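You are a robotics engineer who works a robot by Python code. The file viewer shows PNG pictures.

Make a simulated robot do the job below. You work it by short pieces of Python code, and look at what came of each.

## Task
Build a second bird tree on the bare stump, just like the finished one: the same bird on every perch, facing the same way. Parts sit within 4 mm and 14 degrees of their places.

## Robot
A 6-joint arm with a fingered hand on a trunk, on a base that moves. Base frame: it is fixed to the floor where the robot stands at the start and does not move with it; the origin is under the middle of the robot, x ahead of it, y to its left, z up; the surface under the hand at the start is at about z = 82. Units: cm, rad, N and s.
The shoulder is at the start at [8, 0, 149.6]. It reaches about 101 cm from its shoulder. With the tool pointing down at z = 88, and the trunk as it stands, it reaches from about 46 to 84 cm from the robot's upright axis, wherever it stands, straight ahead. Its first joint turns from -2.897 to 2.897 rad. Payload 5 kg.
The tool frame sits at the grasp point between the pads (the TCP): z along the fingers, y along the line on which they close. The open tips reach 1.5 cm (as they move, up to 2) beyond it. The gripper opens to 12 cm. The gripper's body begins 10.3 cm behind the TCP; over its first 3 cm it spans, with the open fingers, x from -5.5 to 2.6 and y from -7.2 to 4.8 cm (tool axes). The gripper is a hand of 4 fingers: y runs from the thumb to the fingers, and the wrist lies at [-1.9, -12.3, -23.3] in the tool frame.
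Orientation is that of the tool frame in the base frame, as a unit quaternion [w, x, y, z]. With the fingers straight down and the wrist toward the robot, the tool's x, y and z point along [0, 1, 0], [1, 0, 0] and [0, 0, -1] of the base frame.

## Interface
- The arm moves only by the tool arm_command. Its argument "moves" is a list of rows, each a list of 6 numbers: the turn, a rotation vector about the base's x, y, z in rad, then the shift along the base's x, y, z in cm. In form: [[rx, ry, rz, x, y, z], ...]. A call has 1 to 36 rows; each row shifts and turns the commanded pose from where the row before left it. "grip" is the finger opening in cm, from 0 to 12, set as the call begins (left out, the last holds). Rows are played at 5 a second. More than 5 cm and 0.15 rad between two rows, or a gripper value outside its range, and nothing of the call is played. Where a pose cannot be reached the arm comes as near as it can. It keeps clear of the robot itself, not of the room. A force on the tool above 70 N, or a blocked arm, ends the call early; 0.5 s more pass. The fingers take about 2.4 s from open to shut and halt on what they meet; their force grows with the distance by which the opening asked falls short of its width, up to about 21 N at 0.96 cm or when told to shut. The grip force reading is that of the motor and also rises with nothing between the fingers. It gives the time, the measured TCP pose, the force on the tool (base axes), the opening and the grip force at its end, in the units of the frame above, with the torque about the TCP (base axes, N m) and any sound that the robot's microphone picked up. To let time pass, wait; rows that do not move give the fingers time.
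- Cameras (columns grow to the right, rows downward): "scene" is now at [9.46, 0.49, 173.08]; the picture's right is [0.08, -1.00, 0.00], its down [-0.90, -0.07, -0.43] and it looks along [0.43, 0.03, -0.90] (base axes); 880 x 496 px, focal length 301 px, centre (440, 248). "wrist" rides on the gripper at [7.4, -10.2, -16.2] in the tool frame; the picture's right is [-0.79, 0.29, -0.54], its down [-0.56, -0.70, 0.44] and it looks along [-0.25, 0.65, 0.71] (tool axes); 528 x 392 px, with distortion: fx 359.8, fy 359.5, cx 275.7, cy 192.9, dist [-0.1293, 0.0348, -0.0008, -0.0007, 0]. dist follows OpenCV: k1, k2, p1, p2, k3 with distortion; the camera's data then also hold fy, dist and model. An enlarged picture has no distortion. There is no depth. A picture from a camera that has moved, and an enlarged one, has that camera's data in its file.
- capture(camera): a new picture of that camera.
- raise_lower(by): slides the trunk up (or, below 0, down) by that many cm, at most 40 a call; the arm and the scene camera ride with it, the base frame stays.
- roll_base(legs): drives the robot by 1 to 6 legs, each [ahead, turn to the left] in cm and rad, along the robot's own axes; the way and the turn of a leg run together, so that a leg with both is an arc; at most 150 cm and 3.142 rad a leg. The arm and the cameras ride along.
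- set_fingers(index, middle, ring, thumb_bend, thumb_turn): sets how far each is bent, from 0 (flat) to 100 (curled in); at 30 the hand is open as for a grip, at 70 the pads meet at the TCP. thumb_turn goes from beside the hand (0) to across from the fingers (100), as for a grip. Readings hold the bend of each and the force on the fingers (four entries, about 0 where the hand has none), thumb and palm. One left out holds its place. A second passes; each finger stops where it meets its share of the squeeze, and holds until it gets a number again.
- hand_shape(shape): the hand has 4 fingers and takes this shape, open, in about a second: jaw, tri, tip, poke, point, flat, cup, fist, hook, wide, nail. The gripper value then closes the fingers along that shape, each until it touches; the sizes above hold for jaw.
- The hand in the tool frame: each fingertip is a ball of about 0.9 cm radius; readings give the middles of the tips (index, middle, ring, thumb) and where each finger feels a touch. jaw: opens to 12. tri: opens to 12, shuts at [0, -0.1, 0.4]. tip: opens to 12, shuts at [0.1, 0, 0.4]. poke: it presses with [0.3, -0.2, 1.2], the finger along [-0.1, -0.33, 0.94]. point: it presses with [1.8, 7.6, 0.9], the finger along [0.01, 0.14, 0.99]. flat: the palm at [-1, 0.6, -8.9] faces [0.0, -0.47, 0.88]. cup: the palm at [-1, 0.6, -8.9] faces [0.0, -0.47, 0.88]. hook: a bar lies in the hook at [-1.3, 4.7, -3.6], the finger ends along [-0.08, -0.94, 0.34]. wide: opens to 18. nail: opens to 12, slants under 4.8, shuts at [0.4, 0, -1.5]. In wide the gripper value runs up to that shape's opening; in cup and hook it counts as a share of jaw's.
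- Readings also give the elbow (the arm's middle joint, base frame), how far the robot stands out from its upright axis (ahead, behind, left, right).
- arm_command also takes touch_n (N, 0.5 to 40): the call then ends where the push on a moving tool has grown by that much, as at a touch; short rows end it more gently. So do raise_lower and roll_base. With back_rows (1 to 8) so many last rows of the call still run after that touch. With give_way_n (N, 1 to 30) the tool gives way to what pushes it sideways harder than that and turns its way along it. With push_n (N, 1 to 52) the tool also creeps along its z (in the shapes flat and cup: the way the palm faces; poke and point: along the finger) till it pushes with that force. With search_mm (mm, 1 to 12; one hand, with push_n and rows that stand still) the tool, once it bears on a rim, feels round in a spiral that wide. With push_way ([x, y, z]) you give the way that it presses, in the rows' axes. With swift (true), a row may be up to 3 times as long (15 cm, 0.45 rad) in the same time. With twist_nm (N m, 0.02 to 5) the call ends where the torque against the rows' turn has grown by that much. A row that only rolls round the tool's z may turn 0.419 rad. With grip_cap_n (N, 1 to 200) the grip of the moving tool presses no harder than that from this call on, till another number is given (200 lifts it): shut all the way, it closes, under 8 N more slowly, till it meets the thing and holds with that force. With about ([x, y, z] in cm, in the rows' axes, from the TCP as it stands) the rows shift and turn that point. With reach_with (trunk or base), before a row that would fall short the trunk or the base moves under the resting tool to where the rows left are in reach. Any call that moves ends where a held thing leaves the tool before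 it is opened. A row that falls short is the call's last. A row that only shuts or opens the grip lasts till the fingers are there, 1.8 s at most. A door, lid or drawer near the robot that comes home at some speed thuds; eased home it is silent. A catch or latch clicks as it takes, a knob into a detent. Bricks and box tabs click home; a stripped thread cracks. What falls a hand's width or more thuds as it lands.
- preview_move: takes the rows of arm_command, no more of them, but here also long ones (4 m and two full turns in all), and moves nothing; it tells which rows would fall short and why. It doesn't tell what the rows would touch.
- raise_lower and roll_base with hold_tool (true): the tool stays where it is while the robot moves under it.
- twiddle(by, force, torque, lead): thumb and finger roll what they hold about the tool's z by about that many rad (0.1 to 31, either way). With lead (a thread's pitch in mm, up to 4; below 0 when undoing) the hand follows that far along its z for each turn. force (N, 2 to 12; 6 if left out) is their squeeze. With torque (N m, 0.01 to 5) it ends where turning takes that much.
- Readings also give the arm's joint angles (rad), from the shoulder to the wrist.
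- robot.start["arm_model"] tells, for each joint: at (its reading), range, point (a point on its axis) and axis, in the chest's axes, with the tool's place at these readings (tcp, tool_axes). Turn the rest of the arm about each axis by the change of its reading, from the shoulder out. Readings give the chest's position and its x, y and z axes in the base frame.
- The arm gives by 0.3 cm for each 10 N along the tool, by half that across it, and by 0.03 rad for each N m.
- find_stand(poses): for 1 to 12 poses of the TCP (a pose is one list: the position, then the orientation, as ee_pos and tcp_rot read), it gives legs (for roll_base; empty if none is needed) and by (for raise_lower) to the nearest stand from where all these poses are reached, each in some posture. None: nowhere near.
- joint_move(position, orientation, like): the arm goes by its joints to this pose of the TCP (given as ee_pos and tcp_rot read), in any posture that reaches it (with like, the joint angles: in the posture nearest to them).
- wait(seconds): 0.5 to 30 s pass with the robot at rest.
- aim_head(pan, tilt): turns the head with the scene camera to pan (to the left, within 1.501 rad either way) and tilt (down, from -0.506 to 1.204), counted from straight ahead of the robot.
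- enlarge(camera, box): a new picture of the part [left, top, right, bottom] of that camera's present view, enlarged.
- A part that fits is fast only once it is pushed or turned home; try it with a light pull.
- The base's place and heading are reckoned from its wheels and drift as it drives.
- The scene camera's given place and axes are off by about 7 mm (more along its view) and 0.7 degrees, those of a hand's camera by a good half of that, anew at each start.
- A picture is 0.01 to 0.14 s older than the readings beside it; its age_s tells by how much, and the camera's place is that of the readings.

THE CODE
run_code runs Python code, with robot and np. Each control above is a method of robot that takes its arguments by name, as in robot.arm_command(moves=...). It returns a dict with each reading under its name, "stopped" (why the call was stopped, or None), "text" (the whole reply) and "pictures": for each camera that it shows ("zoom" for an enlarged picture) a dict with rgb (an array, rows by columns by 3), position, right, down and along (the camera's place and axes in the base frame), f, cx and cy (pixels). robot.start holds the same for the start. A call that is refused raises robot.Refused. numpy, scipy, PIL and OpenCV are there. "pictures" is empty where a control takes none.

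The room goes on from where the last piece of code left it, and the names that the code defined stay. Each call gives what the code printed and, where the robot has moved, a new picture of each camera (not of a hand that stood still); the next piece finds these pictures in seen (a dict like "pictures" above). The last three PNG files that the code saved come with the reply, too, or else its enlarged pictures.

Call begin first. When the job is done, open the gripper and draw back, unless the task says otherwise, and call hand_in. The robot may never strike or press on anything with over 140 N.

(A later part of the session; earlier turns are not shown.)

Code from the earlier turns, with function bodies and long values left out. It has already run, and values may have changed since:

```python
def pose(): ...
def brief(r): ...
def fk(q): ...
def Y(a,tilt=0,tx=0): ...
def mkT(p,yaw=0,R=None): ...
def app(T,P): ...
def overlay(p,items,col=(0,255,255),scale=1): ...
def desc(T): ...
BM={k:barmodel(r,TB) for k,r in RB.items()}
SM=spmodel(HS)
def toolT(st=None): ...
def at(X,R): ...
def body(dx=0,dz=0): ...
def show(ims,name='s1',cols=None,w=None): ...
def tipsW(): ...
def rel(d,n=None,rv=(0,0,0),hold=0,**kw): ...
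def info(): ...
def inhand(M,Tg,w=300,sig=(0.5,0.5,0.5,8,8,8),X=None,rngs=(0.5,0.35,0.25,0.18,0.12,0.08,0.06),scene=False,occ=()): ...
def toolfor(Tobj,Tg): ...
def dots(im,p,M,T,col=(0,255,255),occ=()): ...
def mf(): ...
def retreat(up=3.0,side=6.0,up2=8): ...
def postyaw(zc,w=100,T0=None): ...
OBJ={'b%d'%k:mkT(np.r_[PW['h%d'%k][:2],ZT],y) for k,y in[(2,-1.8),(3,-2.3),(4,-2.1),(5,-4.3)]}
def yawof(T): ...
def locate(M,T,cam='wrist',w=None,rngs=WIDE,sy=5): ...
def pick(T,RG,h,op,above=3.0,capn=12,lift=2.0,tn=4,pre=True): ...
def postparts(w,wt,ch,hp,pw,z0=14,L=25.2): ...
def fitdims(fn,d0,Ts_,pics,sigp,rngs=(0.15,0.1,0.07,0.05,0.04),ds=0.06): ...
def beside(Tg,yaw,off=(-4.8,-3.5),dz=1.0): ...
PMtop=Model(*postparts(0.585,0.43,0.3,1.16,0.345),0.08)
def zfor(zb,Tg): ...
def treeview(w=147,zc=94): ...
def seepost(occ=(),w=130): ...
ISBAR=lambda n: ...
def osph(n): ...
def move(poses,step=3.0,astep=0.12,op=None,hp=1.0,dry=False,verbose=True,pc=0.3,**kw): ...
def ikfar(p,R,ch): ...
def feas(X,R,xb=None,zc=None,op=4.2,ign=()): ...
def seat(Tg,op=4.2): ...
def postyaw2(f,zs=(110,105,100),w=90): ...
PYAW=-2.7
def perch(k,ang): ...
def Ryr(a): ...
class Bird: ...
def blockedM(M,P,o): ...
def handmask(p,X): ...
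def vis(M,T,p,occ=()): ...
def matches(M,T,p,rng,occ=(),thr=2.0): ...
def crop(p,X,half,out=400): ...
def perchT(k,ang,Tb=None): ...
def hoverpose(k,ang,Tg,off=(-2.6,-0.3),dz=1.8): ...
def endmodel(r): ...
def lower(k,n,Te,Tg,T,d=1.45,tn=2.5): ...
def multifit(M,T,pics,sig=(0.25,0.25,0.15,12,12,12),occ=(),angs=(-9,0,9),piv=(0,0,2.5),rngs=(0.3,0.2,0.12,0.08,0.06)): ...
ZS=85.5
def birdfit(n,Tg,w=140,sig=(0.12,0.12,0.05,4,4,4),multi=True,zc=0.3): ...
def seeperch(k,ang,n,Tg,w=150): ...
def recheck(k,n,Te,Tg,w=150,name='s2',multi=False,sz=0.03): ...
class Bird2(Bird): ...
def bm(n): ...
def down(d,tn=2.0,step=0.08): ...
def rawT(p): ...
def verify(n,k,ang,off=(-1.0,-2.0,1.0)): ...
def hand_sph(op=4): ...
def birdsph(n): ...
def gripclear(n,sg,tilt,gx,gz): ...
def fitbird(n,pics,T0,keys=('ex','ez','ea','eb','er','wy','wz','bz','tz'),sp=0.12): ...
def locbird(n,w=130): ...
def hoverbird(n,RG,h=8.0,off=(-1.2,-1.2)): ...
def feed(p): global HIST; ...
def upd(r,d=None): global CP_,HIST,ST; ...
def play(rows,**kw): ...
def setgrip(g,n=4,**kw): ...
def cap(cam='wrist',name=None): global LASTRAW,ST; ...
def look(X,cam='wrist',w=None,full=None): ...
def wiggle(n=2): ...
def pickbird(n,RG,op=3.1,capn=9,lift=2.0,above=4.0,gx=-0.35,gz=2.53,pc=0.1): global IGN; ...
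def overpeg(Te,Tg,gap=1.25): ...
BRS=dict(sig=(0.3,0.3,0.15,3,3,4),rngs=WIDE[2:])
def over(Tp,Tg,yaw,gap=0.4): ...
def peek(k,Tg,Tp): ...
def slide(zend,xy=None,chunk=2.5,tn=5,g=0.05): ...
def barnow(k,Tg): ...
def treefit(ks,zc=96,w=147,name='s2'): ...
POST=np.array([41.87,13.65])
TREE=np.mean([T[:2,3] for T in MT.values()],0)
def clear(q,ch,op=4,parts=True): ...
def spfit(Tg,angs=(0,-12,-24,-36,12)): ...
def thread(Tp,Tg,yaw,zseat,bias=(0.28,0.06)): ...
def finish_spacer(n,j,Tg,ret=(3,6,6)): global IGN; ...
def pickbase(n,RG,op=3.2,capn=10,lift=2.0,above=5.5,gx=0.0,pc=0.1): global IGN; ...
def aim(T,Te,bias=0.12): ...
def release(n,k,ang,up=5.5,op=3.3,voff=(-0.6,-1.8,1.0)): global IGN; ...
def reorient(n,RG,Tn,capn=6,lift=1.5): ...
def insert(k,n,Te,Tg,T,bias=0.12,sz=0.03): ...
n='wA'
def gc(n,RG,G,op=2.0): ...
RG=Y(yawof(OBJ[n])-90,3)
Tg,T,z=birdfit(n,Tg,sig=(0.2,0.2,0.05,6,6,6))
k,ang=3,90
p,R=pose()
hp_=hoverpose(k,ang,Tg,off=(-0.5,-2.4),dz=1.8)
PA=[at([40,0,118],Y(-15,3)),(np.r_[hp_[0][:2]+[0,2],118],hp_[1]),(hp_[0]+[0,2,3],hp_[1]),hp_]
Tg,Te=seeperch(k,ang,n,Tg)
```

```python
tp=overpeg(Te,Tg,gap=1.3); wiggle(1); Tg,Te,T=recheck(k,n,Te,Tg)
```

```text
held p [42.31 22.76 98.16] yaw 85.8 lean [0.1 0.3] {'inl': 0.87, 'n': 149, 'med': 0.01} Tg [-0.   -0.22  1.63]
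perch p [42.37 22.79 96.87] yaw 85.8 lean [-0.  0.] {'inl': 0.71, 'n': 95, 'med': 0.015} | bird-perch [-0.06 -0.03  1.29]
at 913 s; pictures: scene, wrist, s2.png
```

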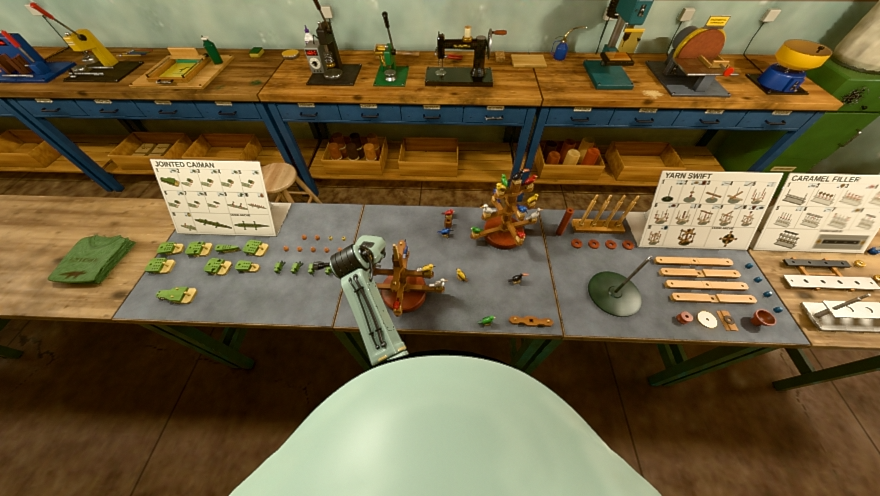

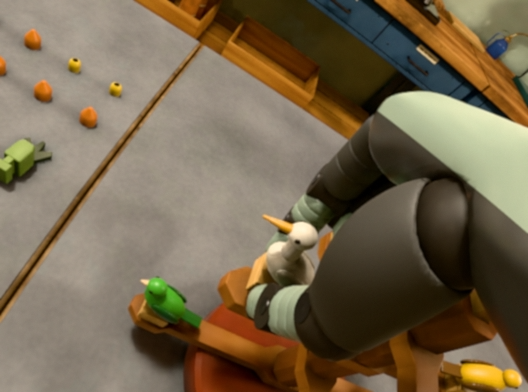

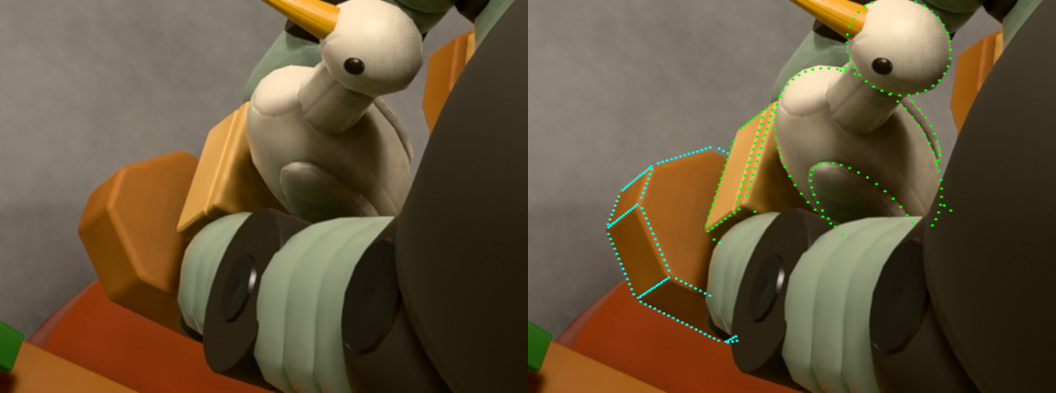

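```python
ok,Tg,Te,T=insert(k,n,Te,Tg,T,bias=0.08); print(ok)
```

```text
shift [0.02 0.06]
t 915.6 pos [42.47, 22.727, 98.999] rv [ 2.51 -2.68 -6.57] F [-0.3, -0.9, -0.1] open 1.52 gf 10.0 stop None
  went 0.81 [ 0.1   0.63 -0.53]
held p [42.31 22.8  97.36] yaw 85.7 lean [0.1 0.7] {'inl': 0.83, 'n': 144, 'med': 0.011} Tg [-0.02 -0.22  1.62]
perch p [42.38 22.77 96.87] yaw 85.7 lean [-0.  0.] {'inl': 0.76, 'n': 84, 'med': 0.017} | bird-perch [-0.06  0.03  0.49]
perch moved 0.02
t 917.2 pos [42.467, 22.708, 98.673] rv [ 2.6  -2.76 -6.57] F [0.0, -0.4, -0.6] open 1.52 gf 9.7 stop None
  went 0.32 [ 0.11 -0.32 -0.17]
held p [42.33 22.76 97.07] yaw 86.0 lean [0.1 1.4] {'inl': 0.84, 'n': 145, 'med': 0.011} Tg [-0.03 -0.22  1.62]
perch p [42.37 22.73 96.87] yaw 85.5 lean [-0.  0.] {'inl': 0.82, 'n': 87, 'med': 0.013} | bird-perch [-0.04  0.03  0.21]
perch moved 0.06
True
at 917 s; pictures: scene, wrist, s1.png
```

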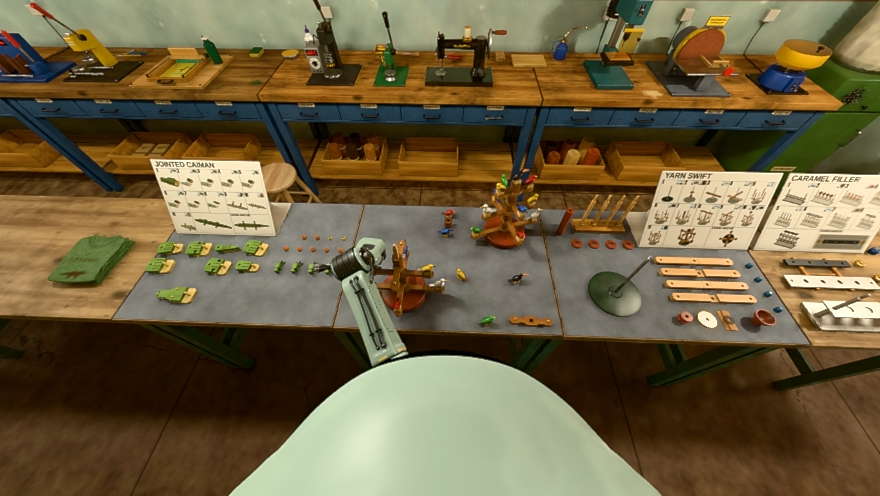

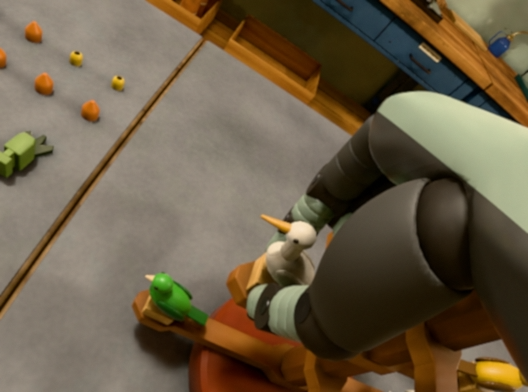

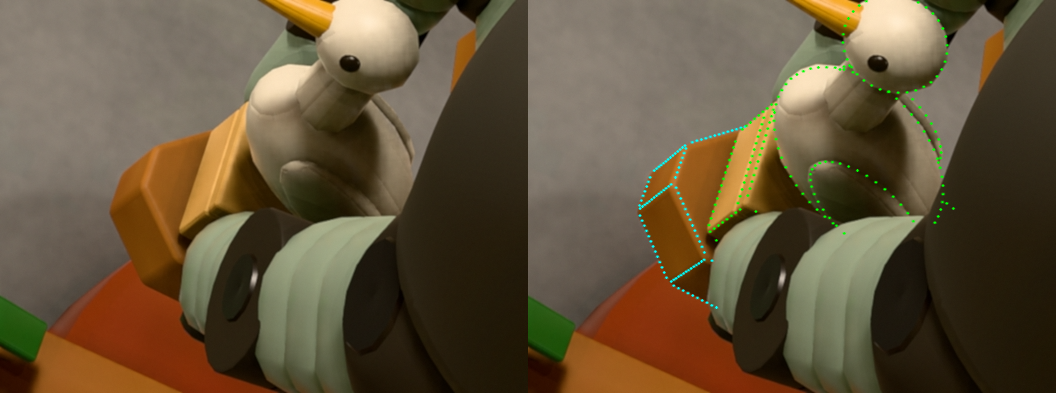

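```python
r=down(0.12,tn=1.8); release(n,k,ang,up=7.0,voff=(0.3,-2.2,0.5))
```

```text
t 918.2 pos [42.47, 22.686, 98.578] rv [ 2.6  -2.76 -6.57] F [-0.2, 0.0, 1.3] open 1.52 gf 10.2 stop None
  went 0.12 [-0.11 -0.1   0.19]
perch p [42.37 22.76 96.88] yaw 86.7 lean [0. 0.] {'inl': 0.62, 'n': 115, 'med': 0.017}
bird  p [42.34 22.79 96.88] yaw 86.1 lean [ 0.4 -0.1] {'inl': 0.83, 'n': 196, 'med': 0.011} | bird-perch [-0.03  0.03  0.  ]
at 924 s; pictures: scene, wrist, s2.png
```

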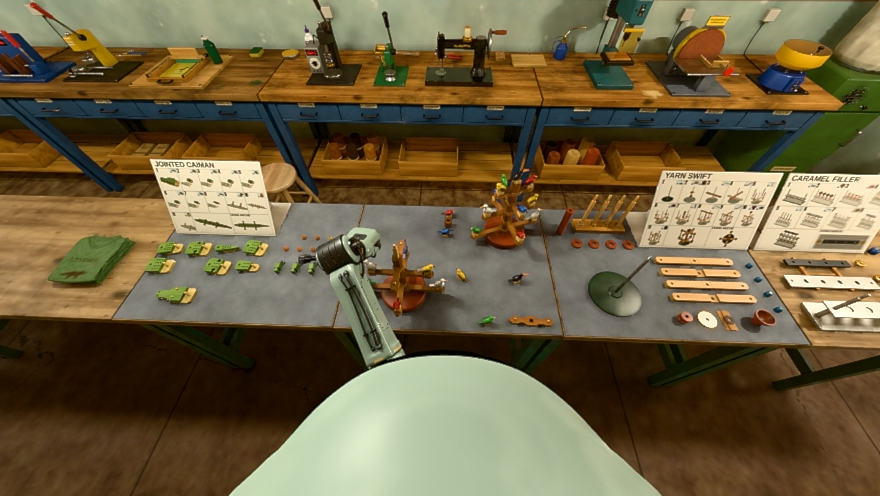

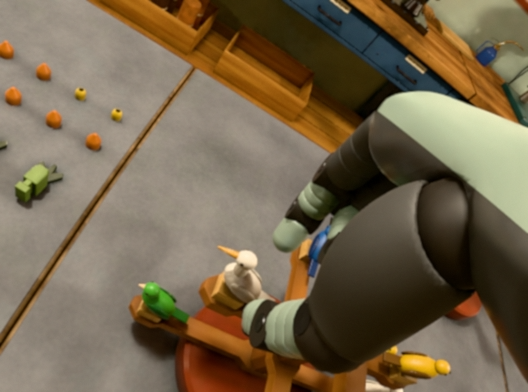

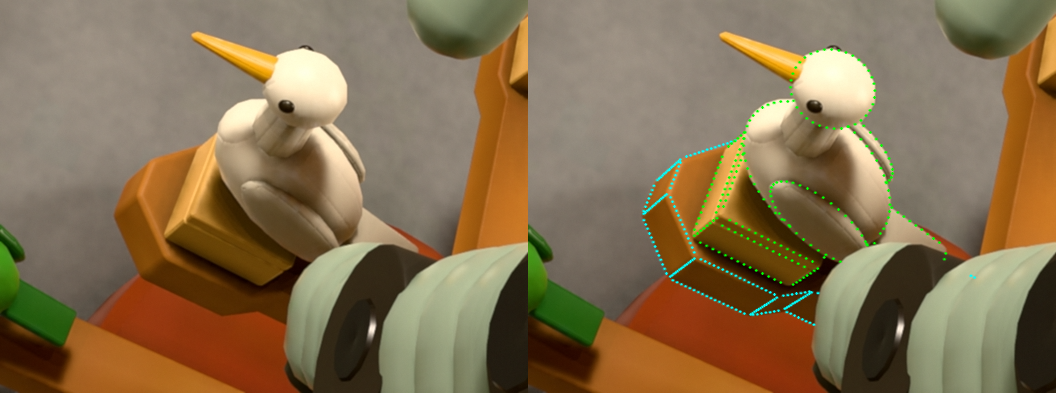

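```python
RG=Y(-4.3,25)
print(feas(OBJ['b5'][:3,3]+[0,0,1.08],RG,op=4.0,ign=('b5',)),'|',feas(np.r_[POST,106.6],Y(PYAW,25),op=4.2),'|',feas(np.r_[POST,113.6],Y(PYAW,25),op=4.2))
p,R=pose(); a=hoverbird('b5',RG,h=7.5,off=(-1.5,-2.0))
move([(p+[0,3,3],R),at([40,25,118],Y(-4,8)),at([38,-5,118],Y(-4,20)),(a[0]+[0,0,12],a[1]),a]); setgrip(4.0,4); wiggle(1)
T,z=locate(BM[5],OBJ['b5'],w=330); show([overlay(z,[(BM[5],T)])],'s1')
```

```text
mg 0.72 j2 0.43  | mg 0.65 j2 0.12 hand_post 1.1 @sA 1.2 | mg 0.49 j2 0.19 hand_post 1.9
t 931.1 pos [28.96, -31.37, 89.71] rv [25.17 -0.98 -4.  ] F [0.0, 0.2, -0.8] open 3.59 gf 0.1 stop None
wrist p [ 30.73 -30.14  81.96] yaw -4.7 lean [0. 0.] {'inl': 0.59, 'n': 210, 'med': 0.022}
at 933 s; pictures: scene, wrist, s1.png
```

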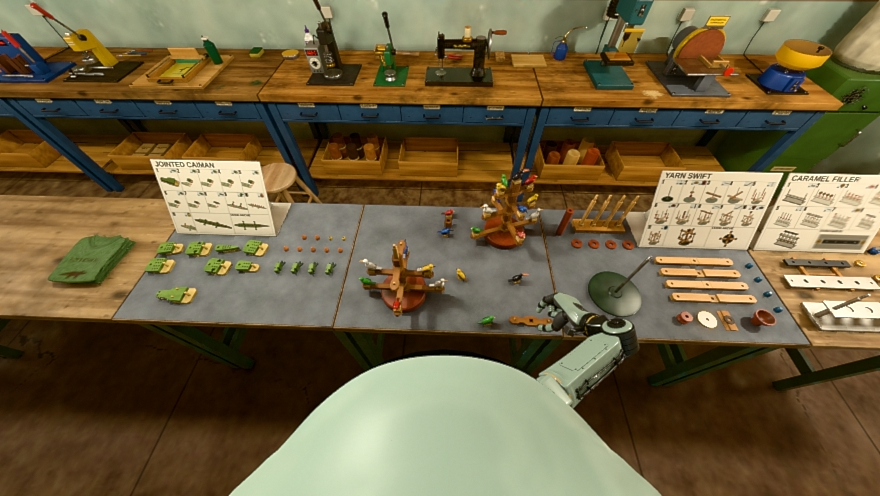

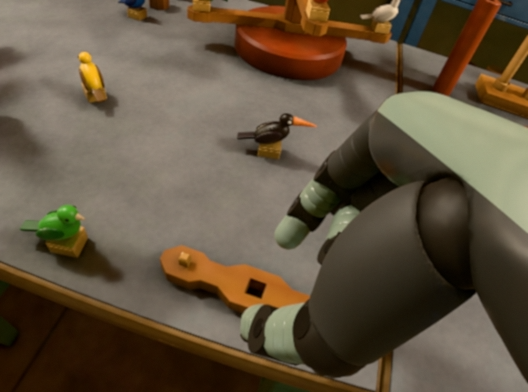

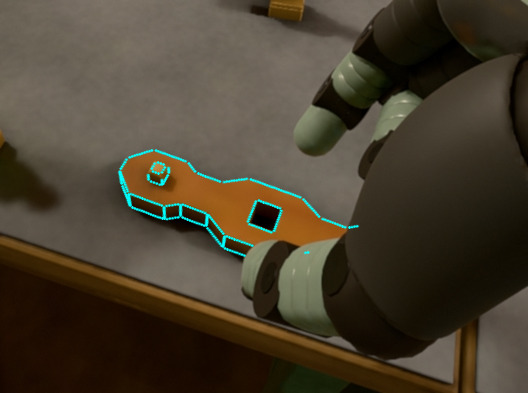

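```python
OBJ['b5']=T; IGN={'b5'}; RG=Y(yawof(T),25)
Tg=pick(T,RG,1.08,4.0,capn=10,lift=2.5); cap()
Tg,T,pics=inhand(BM[5],Tg,**BRS); print(BRS)
```

```text
t 937.4 pos [30.93, -30.5, 83.69] rv [24.58 -1.22 -4.98] F [-0.6, 0.2, 1.3] open 4.15 gf 0.0 stop stopped in row 7: the force on the tool changed by as much as was asked; the commanded pose now lies on the row's line, as far along as the tool got
t 940.0 pos [30.925, -30.495, 83.685] rv [24.58 -1.22 -4.98] F [-0.2, -0.2, 0.9] open 3.16 gf 4.5 stop None
  tips [[0.14, 2.32, 0.41], [0.05, -2.47, 0.3]] ff [3.3, 0.0, 0.0, 0.0, 3.8, 0.0] {'touch': [[0.15, 1.61, 0.42], None, None, [-0.11, -1.81, 0.46]]}
t 941.4 pos [30.887, -30.475, 86.156] rv [24.58 -1.22 -4.98] F [0.1, -0.3, -0.8] open 3.16 gf 5.1 stop None
  tips [[0.14, 2.32, 0.41], [0.05, -2.47, 0.3]] ff [3.3, 0.0, 0.0, 0.0, 3.3, 0.1] {'touch': [[0.1, 1.57, 0.37], None, None, [-0.1, -1.58, 0.29]]}
held p [ 30.92 -30.19  84.31] yaw -3.1 lean [-0.5 -0.8] {'inl': 0.52, 'n': 335, 'med': 0.025}
{'sig': (0.3, 0.3, 0.15, 3, 3, 4), 'rngs': (0.4, 0.25, 0.15, 0.1, 0.07, 0.06)}
at 941 s; pictures: scene, wrist, 1454_zoom.png
```

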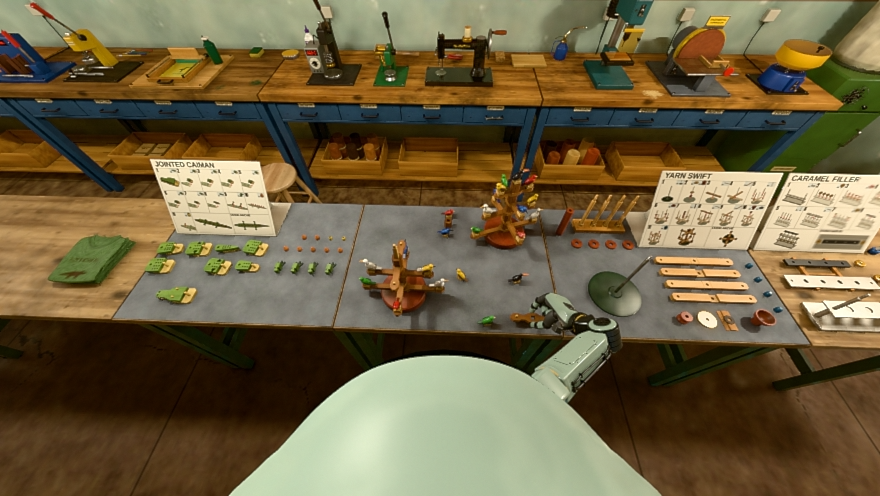

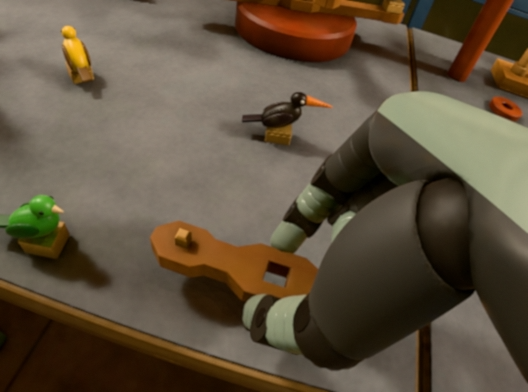

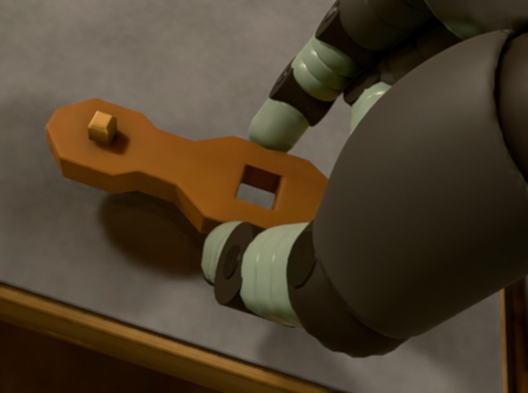

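```python
p,R=pose(); move([(p+[0,0,6],R),(p+[3,8,22],R),at([37,-2,116],Y(-3,25))],step=2.0); info()
beside(Tg,PYAW,off=(-4.6,-3.5)); wiggle(1); info()
Tg,T,pics=inhand(BM[5],Tg,**BRS)
Tp,z=seepost(occ=[(BM[5],T)]); show([overlay(z,[(PMtop,Tp)])],'s2')
```

```text
t 946.7 pos [37.09, -1.85, 116.21] rv [25.08 -1.06 -2.78] F [-0.3, -0.3, -0.3] open 2.88 gf 4.5 stop None
  tips [[0.03, 2.33, 0.45], [0.07, -2.41, 0.35]] ff [3.3, 0.0, 0.1, 0.0, 3.3, 0.0] {'touch': [[0.08, 1.63, 0.46], None, None, [0.16, -1.6, 0.32]]}
t 948.6 pos [37.08, 9.54, 114.72] rv [24.01  0.   -4.74] F [0.7, -0.5, 0.3] open 2.88 gf 4.9 stop None
  tips [[0.03, 2.33, 0.45], [0.06, -2.39, 0.31]] ff [3.4, 0.0, 0.1, 0.0, 3.5, 0.2] {'touch': [[0.14, 1.63, 0.35], None, None, [0.09, -1.6, 0.3]]}
held p [ 37.31  10.21 112.92] yaw -2.9 lean [-2.6 -0.2] {'inl': 0.45, 'n': 293, 'med': 0.029}
post p [41.59 13.66 85.47] yaw -2.7 lean [-0.  0.] {'inl': 0.88, 'n': 80, 'med': 0.009}
at 950 s; pictures: scene, wrist, s2.png
```

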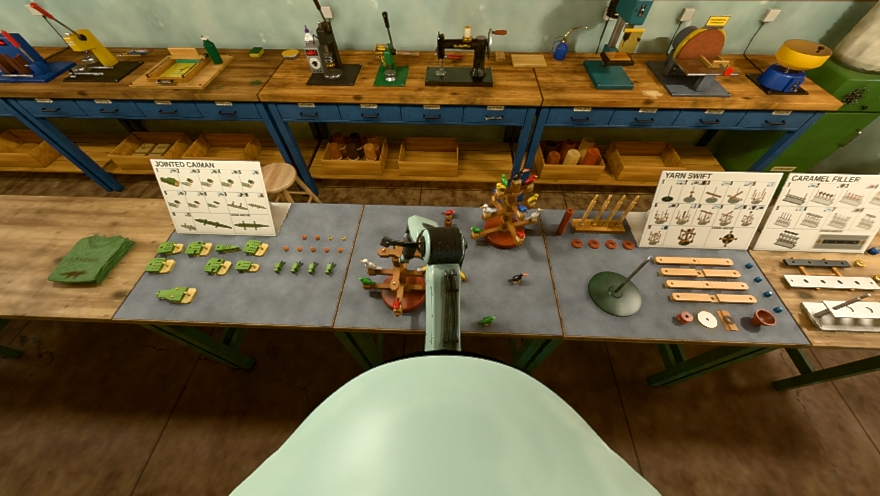

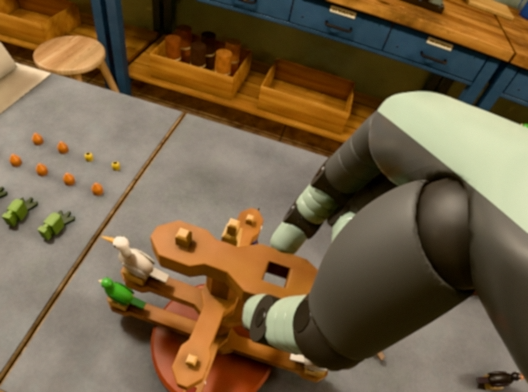

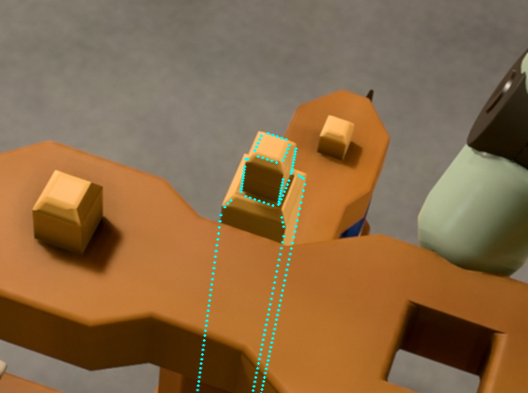

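```python
Tq=Tp.copy(); Tq[:2,3]+=[0.36,0.1]
tp=over(Tq,Tg,PYAW,gap=0.5)
r=rel([0,0,-1.5],5,hold=1,touch_n=3); brief(r); cap()
Tg,T,Tk=peek(5,Tg,Tp); print(desc(T))
```

```text
t 952.6 pos [42.054, 13.527, 114.156] rv [23.33  1.64 -4.88] F [0.0, 1.1, 0.4] open 3.05 gf 4.7 stop None
   err [-0.    0.06  0.05]
t 954.1 pos [42.079, 13.524, 112.675] rv [23.35  1.63 -4.98] F [-0.4, 0.1, -0.6] open 3.05 gf 4.6 stop None
held p [ 42.07  13.86 110.97] yaw -2.7 lean [ 0.6 -1. ] {'inl': 0.52, 'n': 339, 'med': 0.023}
peg p [41.91 13.7  85.47] yaw -2.7 lean [0. 0.] {'inl': 0.9, 'n': 36, 'med': 0.007} | post-bar [-0.16 -0.16]
p [ 42.07  13.86 110.97] yaw -2.7 lean [ 0.6 -1. ]
at 954 s; pictures: scene, wrist, s2.png
```

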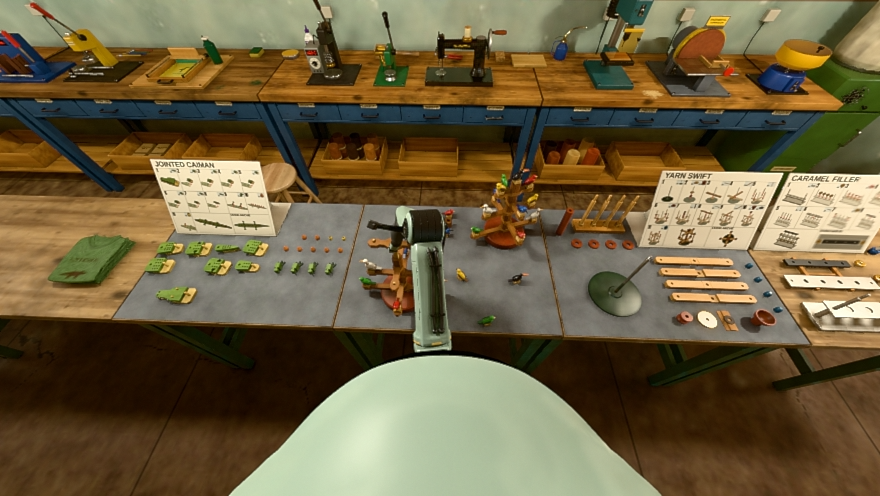

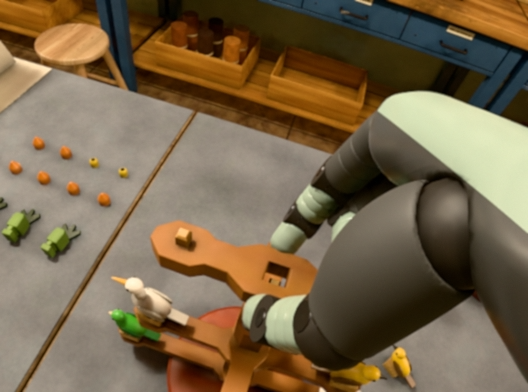

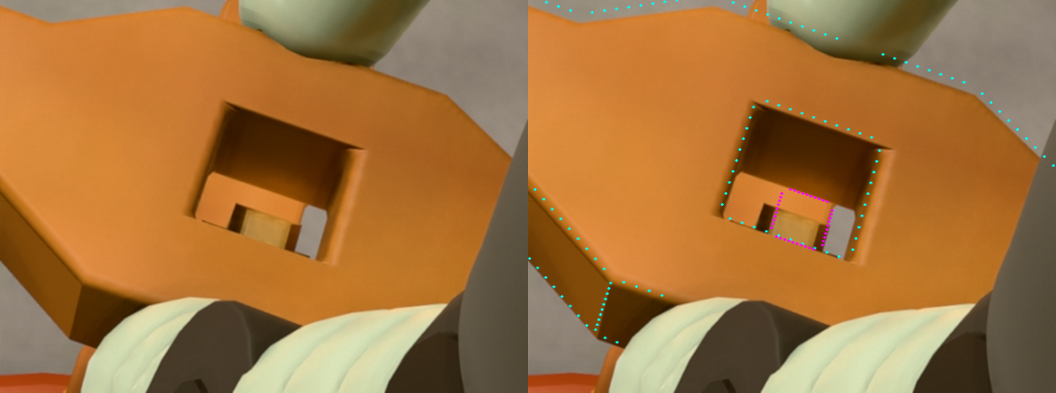

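```python
rel([-0.08,-0.03,0],1); r=down(1.7,tn=2.2,step=0.12); info(); print((toolT()@Tg)[:3,3]); cap()
z=look((toolT()@Tg)[:3,3]+[0,0,1],w=110); show([z['rgb']],'s2')
```

```text
t 958.2 pos [41.993, 13.494, 111.012] rv [23.26  1.71 -4.9 ] F [-0.5, 0.0, 0.5] open 3.04 gf 4.2 stop None
  went 1.68 [-0.92  0.4  -0.16]
  tips [[0.03, 2.33, 0.45], [0.06, -2.39, 0.31]] ff [3.0, 0.1, 0.0, 0.0, 3.5, 0.1] {'touch': [[0.04, 1.56, 0.38], None, None, [0.15, -1.65, 0.27]]}
[ 41.97  13.83 109.29]
at 958 s; pictures: scene, wrist, s2.png
```

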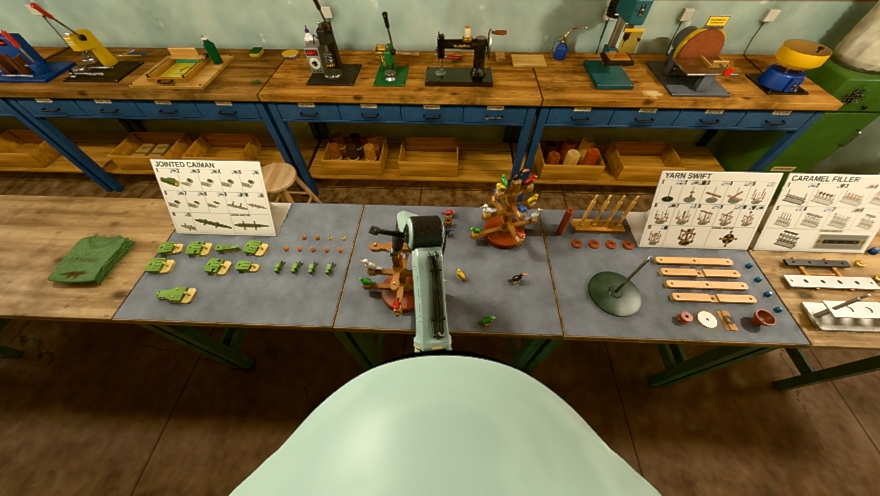

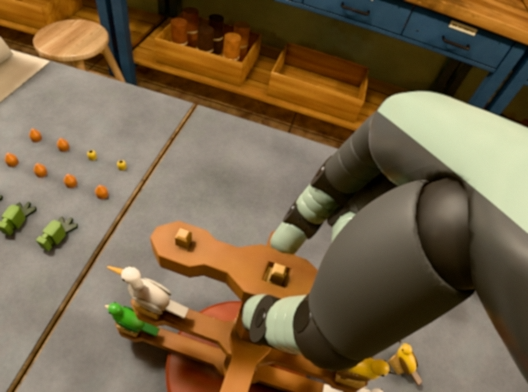

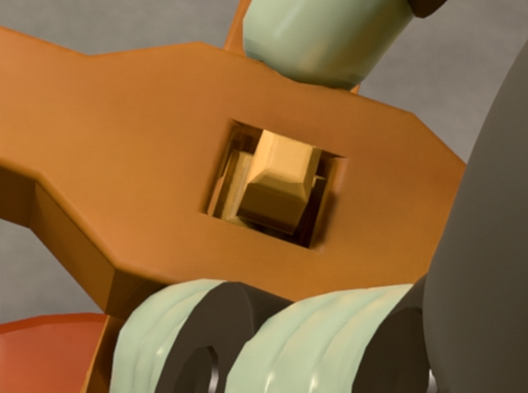

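```python
rel([-0.04,0,0],1); ok=slide(zfor(ZS+20+0.5,Tg),chunk=1.8); print(ok); cap(); T=barnow(5,Tg)
```

```text
[41.93, 13.453, 109.215] [0.09 0.03 0.14] 3.3 3.5 3.06 
[41.932, 13.458, 107.732] [ 0.08  0.25 -0.27] 3.3 3.3 3.07 
True
p [ 41.99  13.78 105.83] yaw -1.9 lean [ 1.3 -0. ] {'inl': 0.56, 'n': 164, 'med': 0.027}
at 963 s; pictures: scene, wrist, s1.png
```

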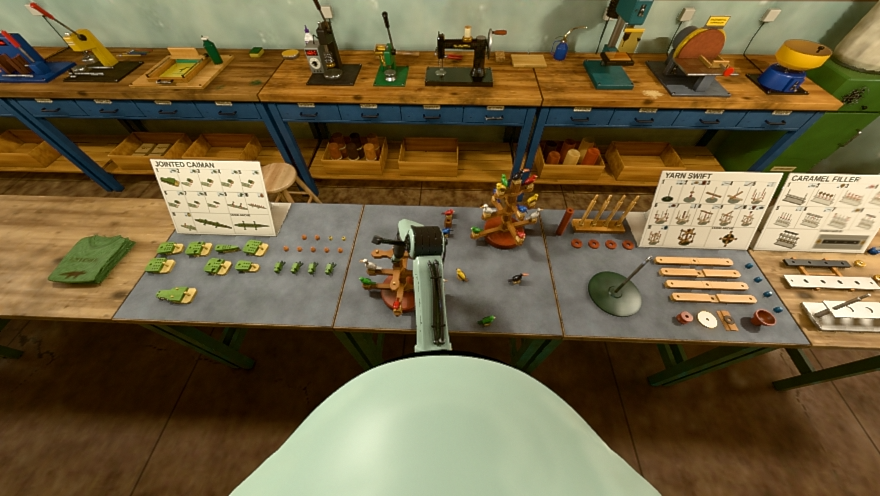

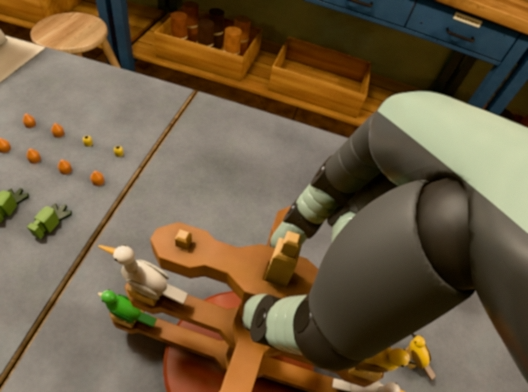

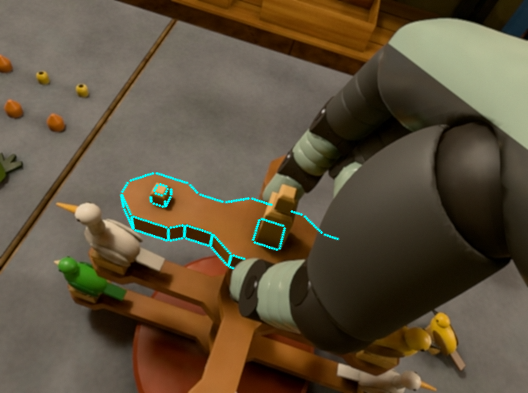

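```python
rel([0,0,0],1,rv=(0,0,np.radians(-0.5)))
r=rel([0,0,-1.3],10,hold=2,touch_n=2.2); brief(r); zb=(toolT()@Tg)[2,3]; print('seat',zb,ZS+20)
assert abs(zb-(ZS+19.7))<0.4
setgrip(4.2,6); OBJ['b5']=mkT(np.r_[POST,ZS+20],PYAW); retreat(3.5,6,4); IGN=set()
move([at([40,-6,116],Y(-30,15))]); wiggle(1); _=treefit([1,2,3,4,5],zc=99)
```

```text
t 965.5 pos [41.83, 13.27, 107.09] rv [23.33  1.47 -5.38] F [-0.1, 0.6, 2.0] open 2.91 gf 6.1 stop stopped in row 8: the force on the tool changed by as much as was asked; the commanded pose now lies on the row's line, as far along as the tool got
seat 105.36576328713122 105.5
t 970.4 pos [41.02, 5.59, 116.03] rv [23.25  1.55 -5.39] F [-0.1, 0.0, 1.5] open 4.21 gf 0.1 stop None
t 971.7 pos [40.05, -6.31, 116.33] rv [ 14.72  -3.86 -30.18] F [0.6, 0.0, -0.4] open 4.21 gf 0.2 stop None
bar 1 p [42.02 13.5  85.51] yaw -2.8 lean [-0. -0.] {'inl': 0.57, 'n': 245, 'med': 0.029}
bar 2 p [41.96 13.49 90.5 ] yaw -92.6 lean [-0. -0.] {'inl': 0.84, 'n': 174, 'med': 0.013}
bar 3 p [42.01 13.48 95.51] yaw -3.2 lean [-0. -0.] {'inl': 0.49, 'n': 196, 'med': 0.032}
bar 4 p [ 41.92  13.51 100.5 ] yaw -93.6 lean [-0.  0.] {'inl': 0.7, 'n': 390, 'med': 0.02}
bar 5 p [ 41.91  13.51 105.51] yaw -3.8 lean [-0. -0.] {'inl': 0.6, 'n': 349, 'med': 0.025}
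at 973 s; pictures: scene, wrist, s2.png
```

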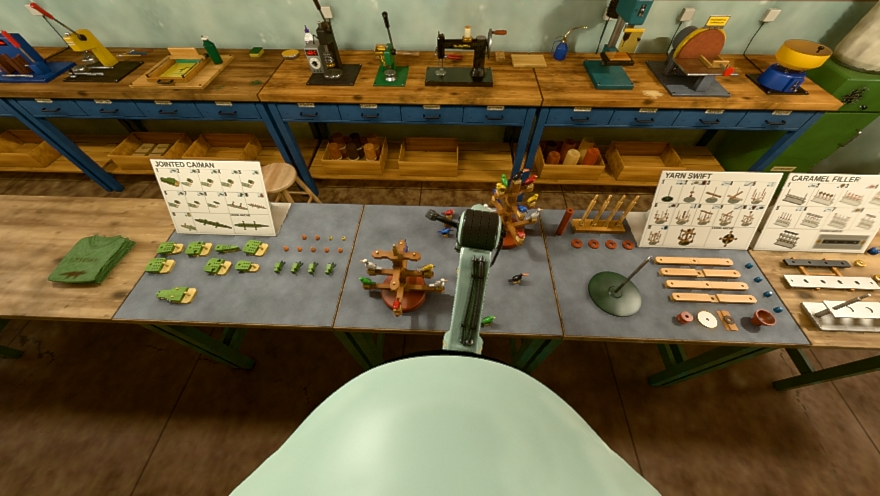

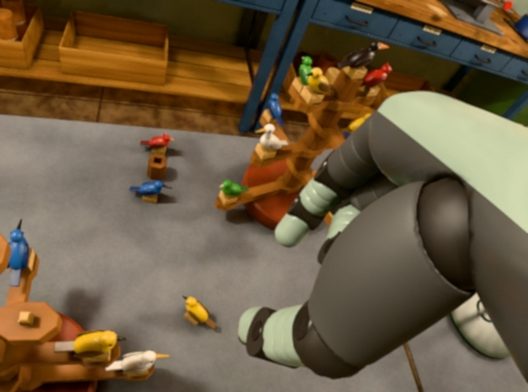

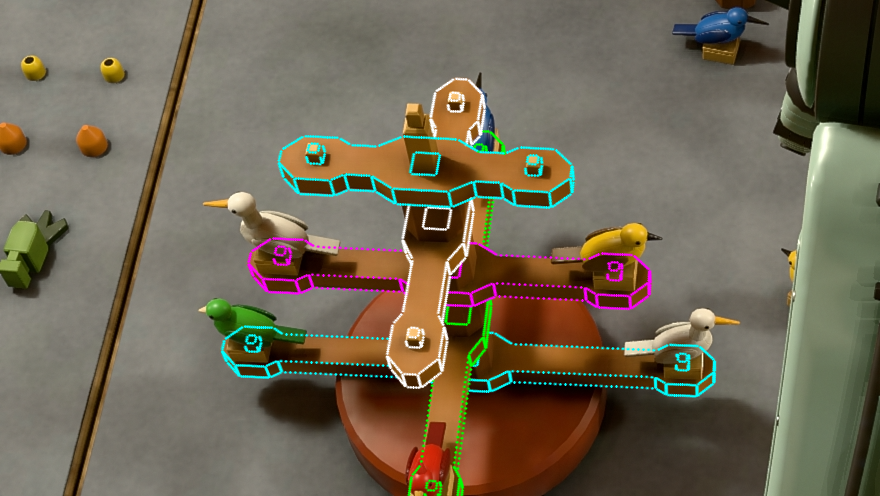

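```python
X=OBJ['sC'][:3,3]+[0,0,2.4]
for xb in (-9,-6,-3):
  for zc in (141,146,151):
    print(xb,zc,[feas(X,Y(-102.5,t),xb,zc,op=4.4,ign=('sC',)) for t in (0,6,12)])
for t in (0,6,12): print('place',t,[feas(np.r_[POST,z],Y(PYAW,t),-19.5,155.6,op=4.4) for z in (109.3,115)])
print('red')
for xb in (-6,-3):
  for zc in (138,141,146):
    print(xb,zc,[feas(app(OBJ['rB'],np.array([-.1,0,2.5])),Y(yawof(OBJ['rB'])+90,t),xb,zc,op=3.1,ign=('rB','sC')) for t in (-5,-15)],'| blue',[feas(app(OBJ['bB'],np.array([-.1,0,2.5])),Y(yawof(OBJ['bB'])+90,t),xb,zc,op=3.1,ign=('bB','sC')) for t in (-15,)])
```

```text
-9 141 ['no', 'no', 'no']
-9 146 ['no', 'no', 'no']
-9 151 ['no', 'no', 'no']
-6 141 ['no', 'no', 'no']
-6 146 ['no', 'no', 'no']
-6 151 ['no', 'no', 'no']
-3 141 ['no', 'no', 'mg 0.50 j2 0.84 arm_post 0.7 @b5 -1.1 @sA 2.8 @bB 0.7']
-3 146 ['no', 'no', 'no']
-3 151 ['no', 'no', 'no']
place 0 ['mg 0.45 j2 0.22 hand_post 0.6 @b5 2.1', 'mg 0.29 j2 0.30 hand_post 3.0']
place 6 ['mg 0.48 j2 0.20 hand_post 0.6 @b5 2.1', 'mg 0.32 j2 0.28 hand_post 3.0']
place 12 ['mg 0.52 j2 0.18 hand_post 0.8 @b5 2.1', 'mg 0.35 j2 0.26 hand_post 3.0']
red
-6 138 ['mg 0.82 j2 0.75 @b5 1.3 @yB 0.9', 'mg 0.76 j2 0.78 @b5 -1.0 @yB 0.4'] | blue ['mg 0.75 j2 0.48 arm_post 3.0 @b3 0.1 @b4 2.6 @b5 -2.7 @sA 2.1 @yB -3.5']
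-6 141 ['mg 0.70 j2 0.77 @b5 2.1', 'mg 0.62 j2 0.80 @b5 0.4'] | blue ['mg 0.82 j2 0.47 arm_post 3.0 @b3 1.7 @b5 -3.2 @sA 2.2 @yB -2.1']
-6 146 ['mg 0.32 j2 0.88 ', 'no'] | blue ['mg 0.96 j2 0.47 arm_post 3.0 @b5 -2.9 @sA 2.7 @yB 0.4']
-3 138 ['mg 0.94 j2 0.64 @b3 2.8 @b5 1.2 @yB -1.0', 'mg 0.93 j2 0.66 @b3 2.0 @b5 -1.2 @yB -2.1'] | blue ['mg 0.70 j2 0.40 @b3 -0.8 @b4 2.5 @b5 -2.2 @sA 2.2 @yB -4.4']
-3 141 ['mg 0.93 j2 0.64 @b5 1.3 @yB 0.9', 'mg 0.87 j2 0.67 @b5 -1.0 @yB 0.3'] | blue ['mg 0.78 j2 0.39 @b3 0.8 @b4 2.9 @b5 -2.9 @sA 2.2 @yB -2.9']
-3 146 ['mg 0.72 j2 0.68 ', 'mg 0.64 j2 0.71 @b5 1.7'] | blue ['mg 0.91 j2 0.38 @b5 -3.1 @sA 2.5 @yB -0.4']
at 973 s; pictures: none, as the robot has not moved
```

```python
print(TREE)
for yw in (77.5,32.5,-57.5):
  for xb,zc in ((-10,141),(-6,141),(-6,146),(-3,141),(-3,146),(-3,151)):
    print(yw,xb,zc,[feas(X,Y(yw,t),xb,zc,op=4.6,ign=('sC',)) for t in (-12,0,12)])
```

```text
[ 69.24 -25.27]
77.5 -10 141 ['no', 'no', 'no']
77.5 -6 141 ['no', 'no', 'no']
77.5 -6 146 ['no', 'no', 'no']
77.5 -3 141 ['mg 0.67 j2 0.78 tree -0.8 @rB 2.7', 'no', 'no']
77.5 -3 146 ['no', 'no', 'no']
77.5 -3 151 ['no', 'no', 'no']
32.5 -10 141 ['mg 0.73 j2 0.75 @rB 0.7 @bB 0.7', 'mg 0.22 j2 1.00 tree 1.1 @rB 0.7 @bB 1.2', 'no']
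32.5 -6 141 ['mg 0.98 j2 0.60 @yB 2.8 @rB 0.7 @bB 0.7', 'mg 0.79 j2 0.72 tree 1.1 @rB 0.7 @bB 1.2', 'mg 0.28 j2 0.96 tree -1.8 @rB -0.1 @bB 1.5']
32.5 -6 146 ['mg 0.82 j2 0.62 @rB 0.7 @bB 0.7', 'mg 0.52 j2 0.78 tree 1.1 @rB 0.7 @bB 1.2', 'no']
32.5 -3 141 ['mg 0.92 j2 0.51 @yB 1.8 @rB 0.7 @bB 0.7', 'mg 0.84 j2 0.61 tree 1.1 @rB 0.7 @bB 1.2', 'mg 0.71 j2 0.74 tree -1.8 @rB -0.1 @bB 1.5']
32.5 -3 146 ['mg 1.00 j2 0.51 @rB 0.7 @bB 0.7', 'mg 0.80 j2 0.63 tree 1.1 @rB 0.7 @bB 1.2', 'mg 0.33 j2 0.86 tree -1.8 @rB -0.1 @bB 1.5']
32.5 -3 151 ['mg 0.78 j2 0.55 @rB 0.7 @bB 0.7', 'mg 0.48 j2 0.72 tree 1.1 @rB 0.7 @bB 1.2', 'no']
-57.5 -10 141 ['no', 'no', 'mg 0.74 j2 0.73 @b5 -1.6 @yB 1.0 @rB 1.4 @bB 1.2']
-57.5 -6 141 ['no', 'mg 0.75 j2 0.74 arm_post 2.7 @b5 -2.3 @sA 2.9 @yB 1.7 @rB 1.1 @bB 1.3', 'mg 0.84 j2 0.58 @b3 2.7 @b5 -2.1 @yB -1.3 @rB 1.4 @bB 1.2']
-57.5 -6 146 ['no', 'mg 0.45 j2 0.82 @b5 1.8 @rB 1.1 @bB 1.3', 'mg 0.82 j2 0.60 @b5 -1.1 @yB 1.8 @rB 1.4 @bB 1.2']
-57.5 -3 141 ['mg 0.60 j2 0.81 arm_post 1.5 @b5 -1.3 @sA 3.0 @rB 0.7 @bB 1.3', 'mg 0.66 j2 0.62 arm_post 2.8 @b5 -3.3 @sA 2.2 @yB -0.7 @rB 1.1 @bB 1.3', 'mg 0.78 j2 0.49 @b3 1.4 @b5 -1.8 @yB -2.4 @rB 1.4 @bB 1.2']
-57.5 -3 146 ['no', 'mg 0.77 j2 0.65 arm_post 2.8 @b5 -0.9 @rB 1.1 @bB 1.3', 'mg 0.91 j2 0.50 @b5 -1.8 @yB 0.4 @rB 1.4 @bB 1.2']
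-57.5 -3 151 ['no', 'mg 0.40 j2 0.76 @rB 1.1 @bB 1.3', 'mg 0.78 j2 0.54 @b5 0.2 @rB 1.4 @bB 1.2']
at 973 s; pictures: none, as the robot has not moved
```

```python
for xb,zc in ((-5,147),(-4,148),(-4,149),(-3,149),(-3,150),(-3,151)):
    print(xb,zc,[feas(X,Y(-57.5,t),xb,zc,op=4.6,ign=('sC',)) for t in (0,3)],'hover',feas(X+[-1,0.5,6],Y(-57.5,2),xb,zc,op=4.6,ign=('sC',)))
for yw in (-47.7,42.3): print('place',yw,[feas(np.r_[POST,z],Y(yw,2),-19.5,155.6,op=4.6) for z in (109.3,115,117)])
```

```text
-5 147 ['mg 0.51 j2 0.77 arm_post 3.0 @b5 1.5 @rB 1.1 @bB 1.3', 'mg 0.63 j2 0.71 @b5 0.5 @rB 1.1 @bB 1.3'] hover mg 0.70 j2 0.63 arm_post 2.8 @b5 0.6
-4 148 ['mg 0.55 j2 0.73 arm_post 3.0 @b5 1.4 @rB 1.1 @bB 1.3', 'mg 0.66 j2 0.67 @b5 0.5 @rB 1.1 @bB 1.3'] hover mg 0.70 j2 0.60 arm_post 2.8 @b5 0.7
-4 149 ['mg 0.47 j2 0.76 @b5 2.6 @rB 1.1 @bB 1.3', 'mg 0.59 j2 0.69 @b5 1.3 @rB 1.1 @bB 1.3'] hover mg 0.73 j2 0.60 arm_post 2.9 @b5 1.3
-3 149 ['mg 0.59 j2 0.69 @b5 1.4 @rB 1.1 @bB 1.3', 'mg 0.69 j2 0.64 @b5 0.6 @rB 1.1 @bB 1.3'] hover mg 0.70 j2 0.57 arm_post 2.9 @b5 0.9
-3 150 ['mg 0.51 j2 0.72 @b5 2.5 @rB 1.1 @bB 1.3', 'mg 0.63 j2 0.66 @b5 1.4 @rB 1.1 @bB 1.3'] hover mg 0.73 j2 0.57 @b5 1.5
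-3 151 ['mg 0.40 j2 0.76 @rB 1.1 @bB 1.3', 'mg 0.55 j2 0.68 @b5 2.4 @rB 1.1 @bB 1.3'] hover mg 0.76 j2 0.58 @b5 2.1
place -47.7 ['mg 0.18 j2 0.33 hand_post 0.6 @b5 1.9', 'mg 0.06 j2 0.40 ', 'mg 0.02 j2 0.43 ']
place 42.3 ['mg 0.39 j2 0.30 hand_post 0.6 @b5 1.9', 'mg 0.25 j2 0.37 ', 'mg 0.20 j2 0.40 ']
at 973 s; pictures: none, as the robot has not moved
```

```python
for xb,zc in ((-6,146),(-5,147),(-4,147),(-4,149)):
    print(xb,zc,[feas(X,Y(32.5,t),xb,zc,op=4.6,ign=('sC',)) for t in (-3,-6)],'hover',feas(hoverbird('sC',Y(32.5,-5),8.5)[0],Y(32.5,-5),xb,zc,op=4.6,ign=('sC',)), '|',feas([68,-2,105],Y(32.5,-5),xb,zc,op=4.6))
print([feas(np.r_[POST,z],Y(42.3,-5),-19.5,155.6,op=4.6) for z in (109.3,115,117)])
print([feas(np.r_[POST,z],Y(42.3,-5),-19.5,160,op=4.6) for z in (109.3,115,117)])
```

```text
-6 146 ['mg 0.62 j2 0.73 tree 1.7 @rB 0.7 @bB 1.0', 'mg 0.70 j2 0.69 tree 2.5 @rB 0.7 @bB 0.9'] hover mg 0.88 j2 0.65  | mg 0.43 j2 0.58 
-5 147 ['mg 0.66 j2 0.69 tree 1.7 @rB 0.7 @bB 1.0', 'mg 0.73 j2 0.65 tree 2.5 @rB 0.7 @bB 0.9'] hover mg 0.89 j2 0.62  | mg 0.44 j2 0.54 
-4 147 ['mg 0.74 j2 0.65 tree 1.7 @rB 0.7 @bB 1.0', 'mg 0.81 j2 0.61 tree 2.5 @rB 0.7 @bB 0.9'] hover mg 0.86 j2 0.59  | mg 0.42 j2 0.52 
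-4 149 ['mg 0.63 j2 0.68 tree 1.7 @rB 0.7 @bB 1.0', 'mg 0.70 j2 0.64 tree 2.5 @rB 0.7 @bB 0.9'] hover mg 0.92 j2 0.59  | mg 0.47 j2 0.50 
['mg 0.43 j2 0.26 hand_post 0.6 @b5 1.9', 'mg 0.28 j2 0.34 ', 'mg 0.23 j2 0.37 ']
['mg 0.55 j2 0.22 hand_post 0.6 @b5 1.9', 'mg 0.40 j2 0.28 ', 'mg 0.34 j2 0.30 ']
at 973 s; pictures: none, as the robot has not moved
```

```python
RG=Y(32.5,-6)
move([at([47,-5,115],Y(10,0)),at([50,-4,113],RG)]); body(dx=14.6); body(dz=-8.6)
a=hoverbird('sC',RG,8.5); move([(a[0]+[0,0,5],a[1]),a],step=2); wiggle(1)
T,z=locate(SM,OBJ['sC'],w=150); show([overlay(z,[(SM,T)])],'s2'); locbird('bB'); locbird('rB')
```

```text
t 975.2 pos [49.85, -3.75, 113.6] rv [-5.67 -1.4  32.53] F [0.8, -0.6, -0.4] open 4.21 gf 0.0 stop None
t 977.1 pos [64.85, -3.77, 113.49] rv [-5.59 -1.31 32.38] F [0.3, -1.0, -0.6] open 4.21 gf 0.0 stop None
  base [-4.65, 0.19, -0.003] [-4.65, 0.02, 155.54]
t 978.7 pos [64.61, -3.74, 105.06] rv [-5.75 -1.48 32.37] F [0.2, 0.2, -1.0] open 4.21 gf 0.1 stop None
  base [-4.66, 0.19, -0.003] [-4.87, -0.1, 146.87]
t 981.1 pos [73.58, -4.28, 90.76] rv [-5.67 -1.56 32.53] F [0.4, 0.4, 0.4] open 4.21 gf 0.1 stop None
wrist p [73.74 -2.69 81.96] yaw -10.3 lean [-0.  0.] {'inl': 0.75, 'n': 220, 'med': 0.014}
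{'ex': 1.08, 'ez': 4.07, 'ea': 0.71, 'eb': 0.63, 'er': 0.67, 'wy': 0.86, 'wz': 2.54, 'bz': 2.51, 'tz': 1.47}
bB p [68.6  -1.59 81.96] yaw -103.6 lean [0. 0.] {'inl': 0.86, 'n': 195, 'med': 0.009}
{'ex': 1.09, 'ez': 4.05, 'ea': 0.71, 'eb': 0.62, 'er': 0.66, 'wy': 0.88, 'wz': 2.49, 'bz': 2.5, 'tz': 1.45}
rB p [78.86 -3.19 81.96] yaw -103.3 lean [-0.  0.] {'inl': 0.86, 'n': 225, 'med': 0.01}
at 982 s; pictures: scene, wrist, s2.png, s1.png
```

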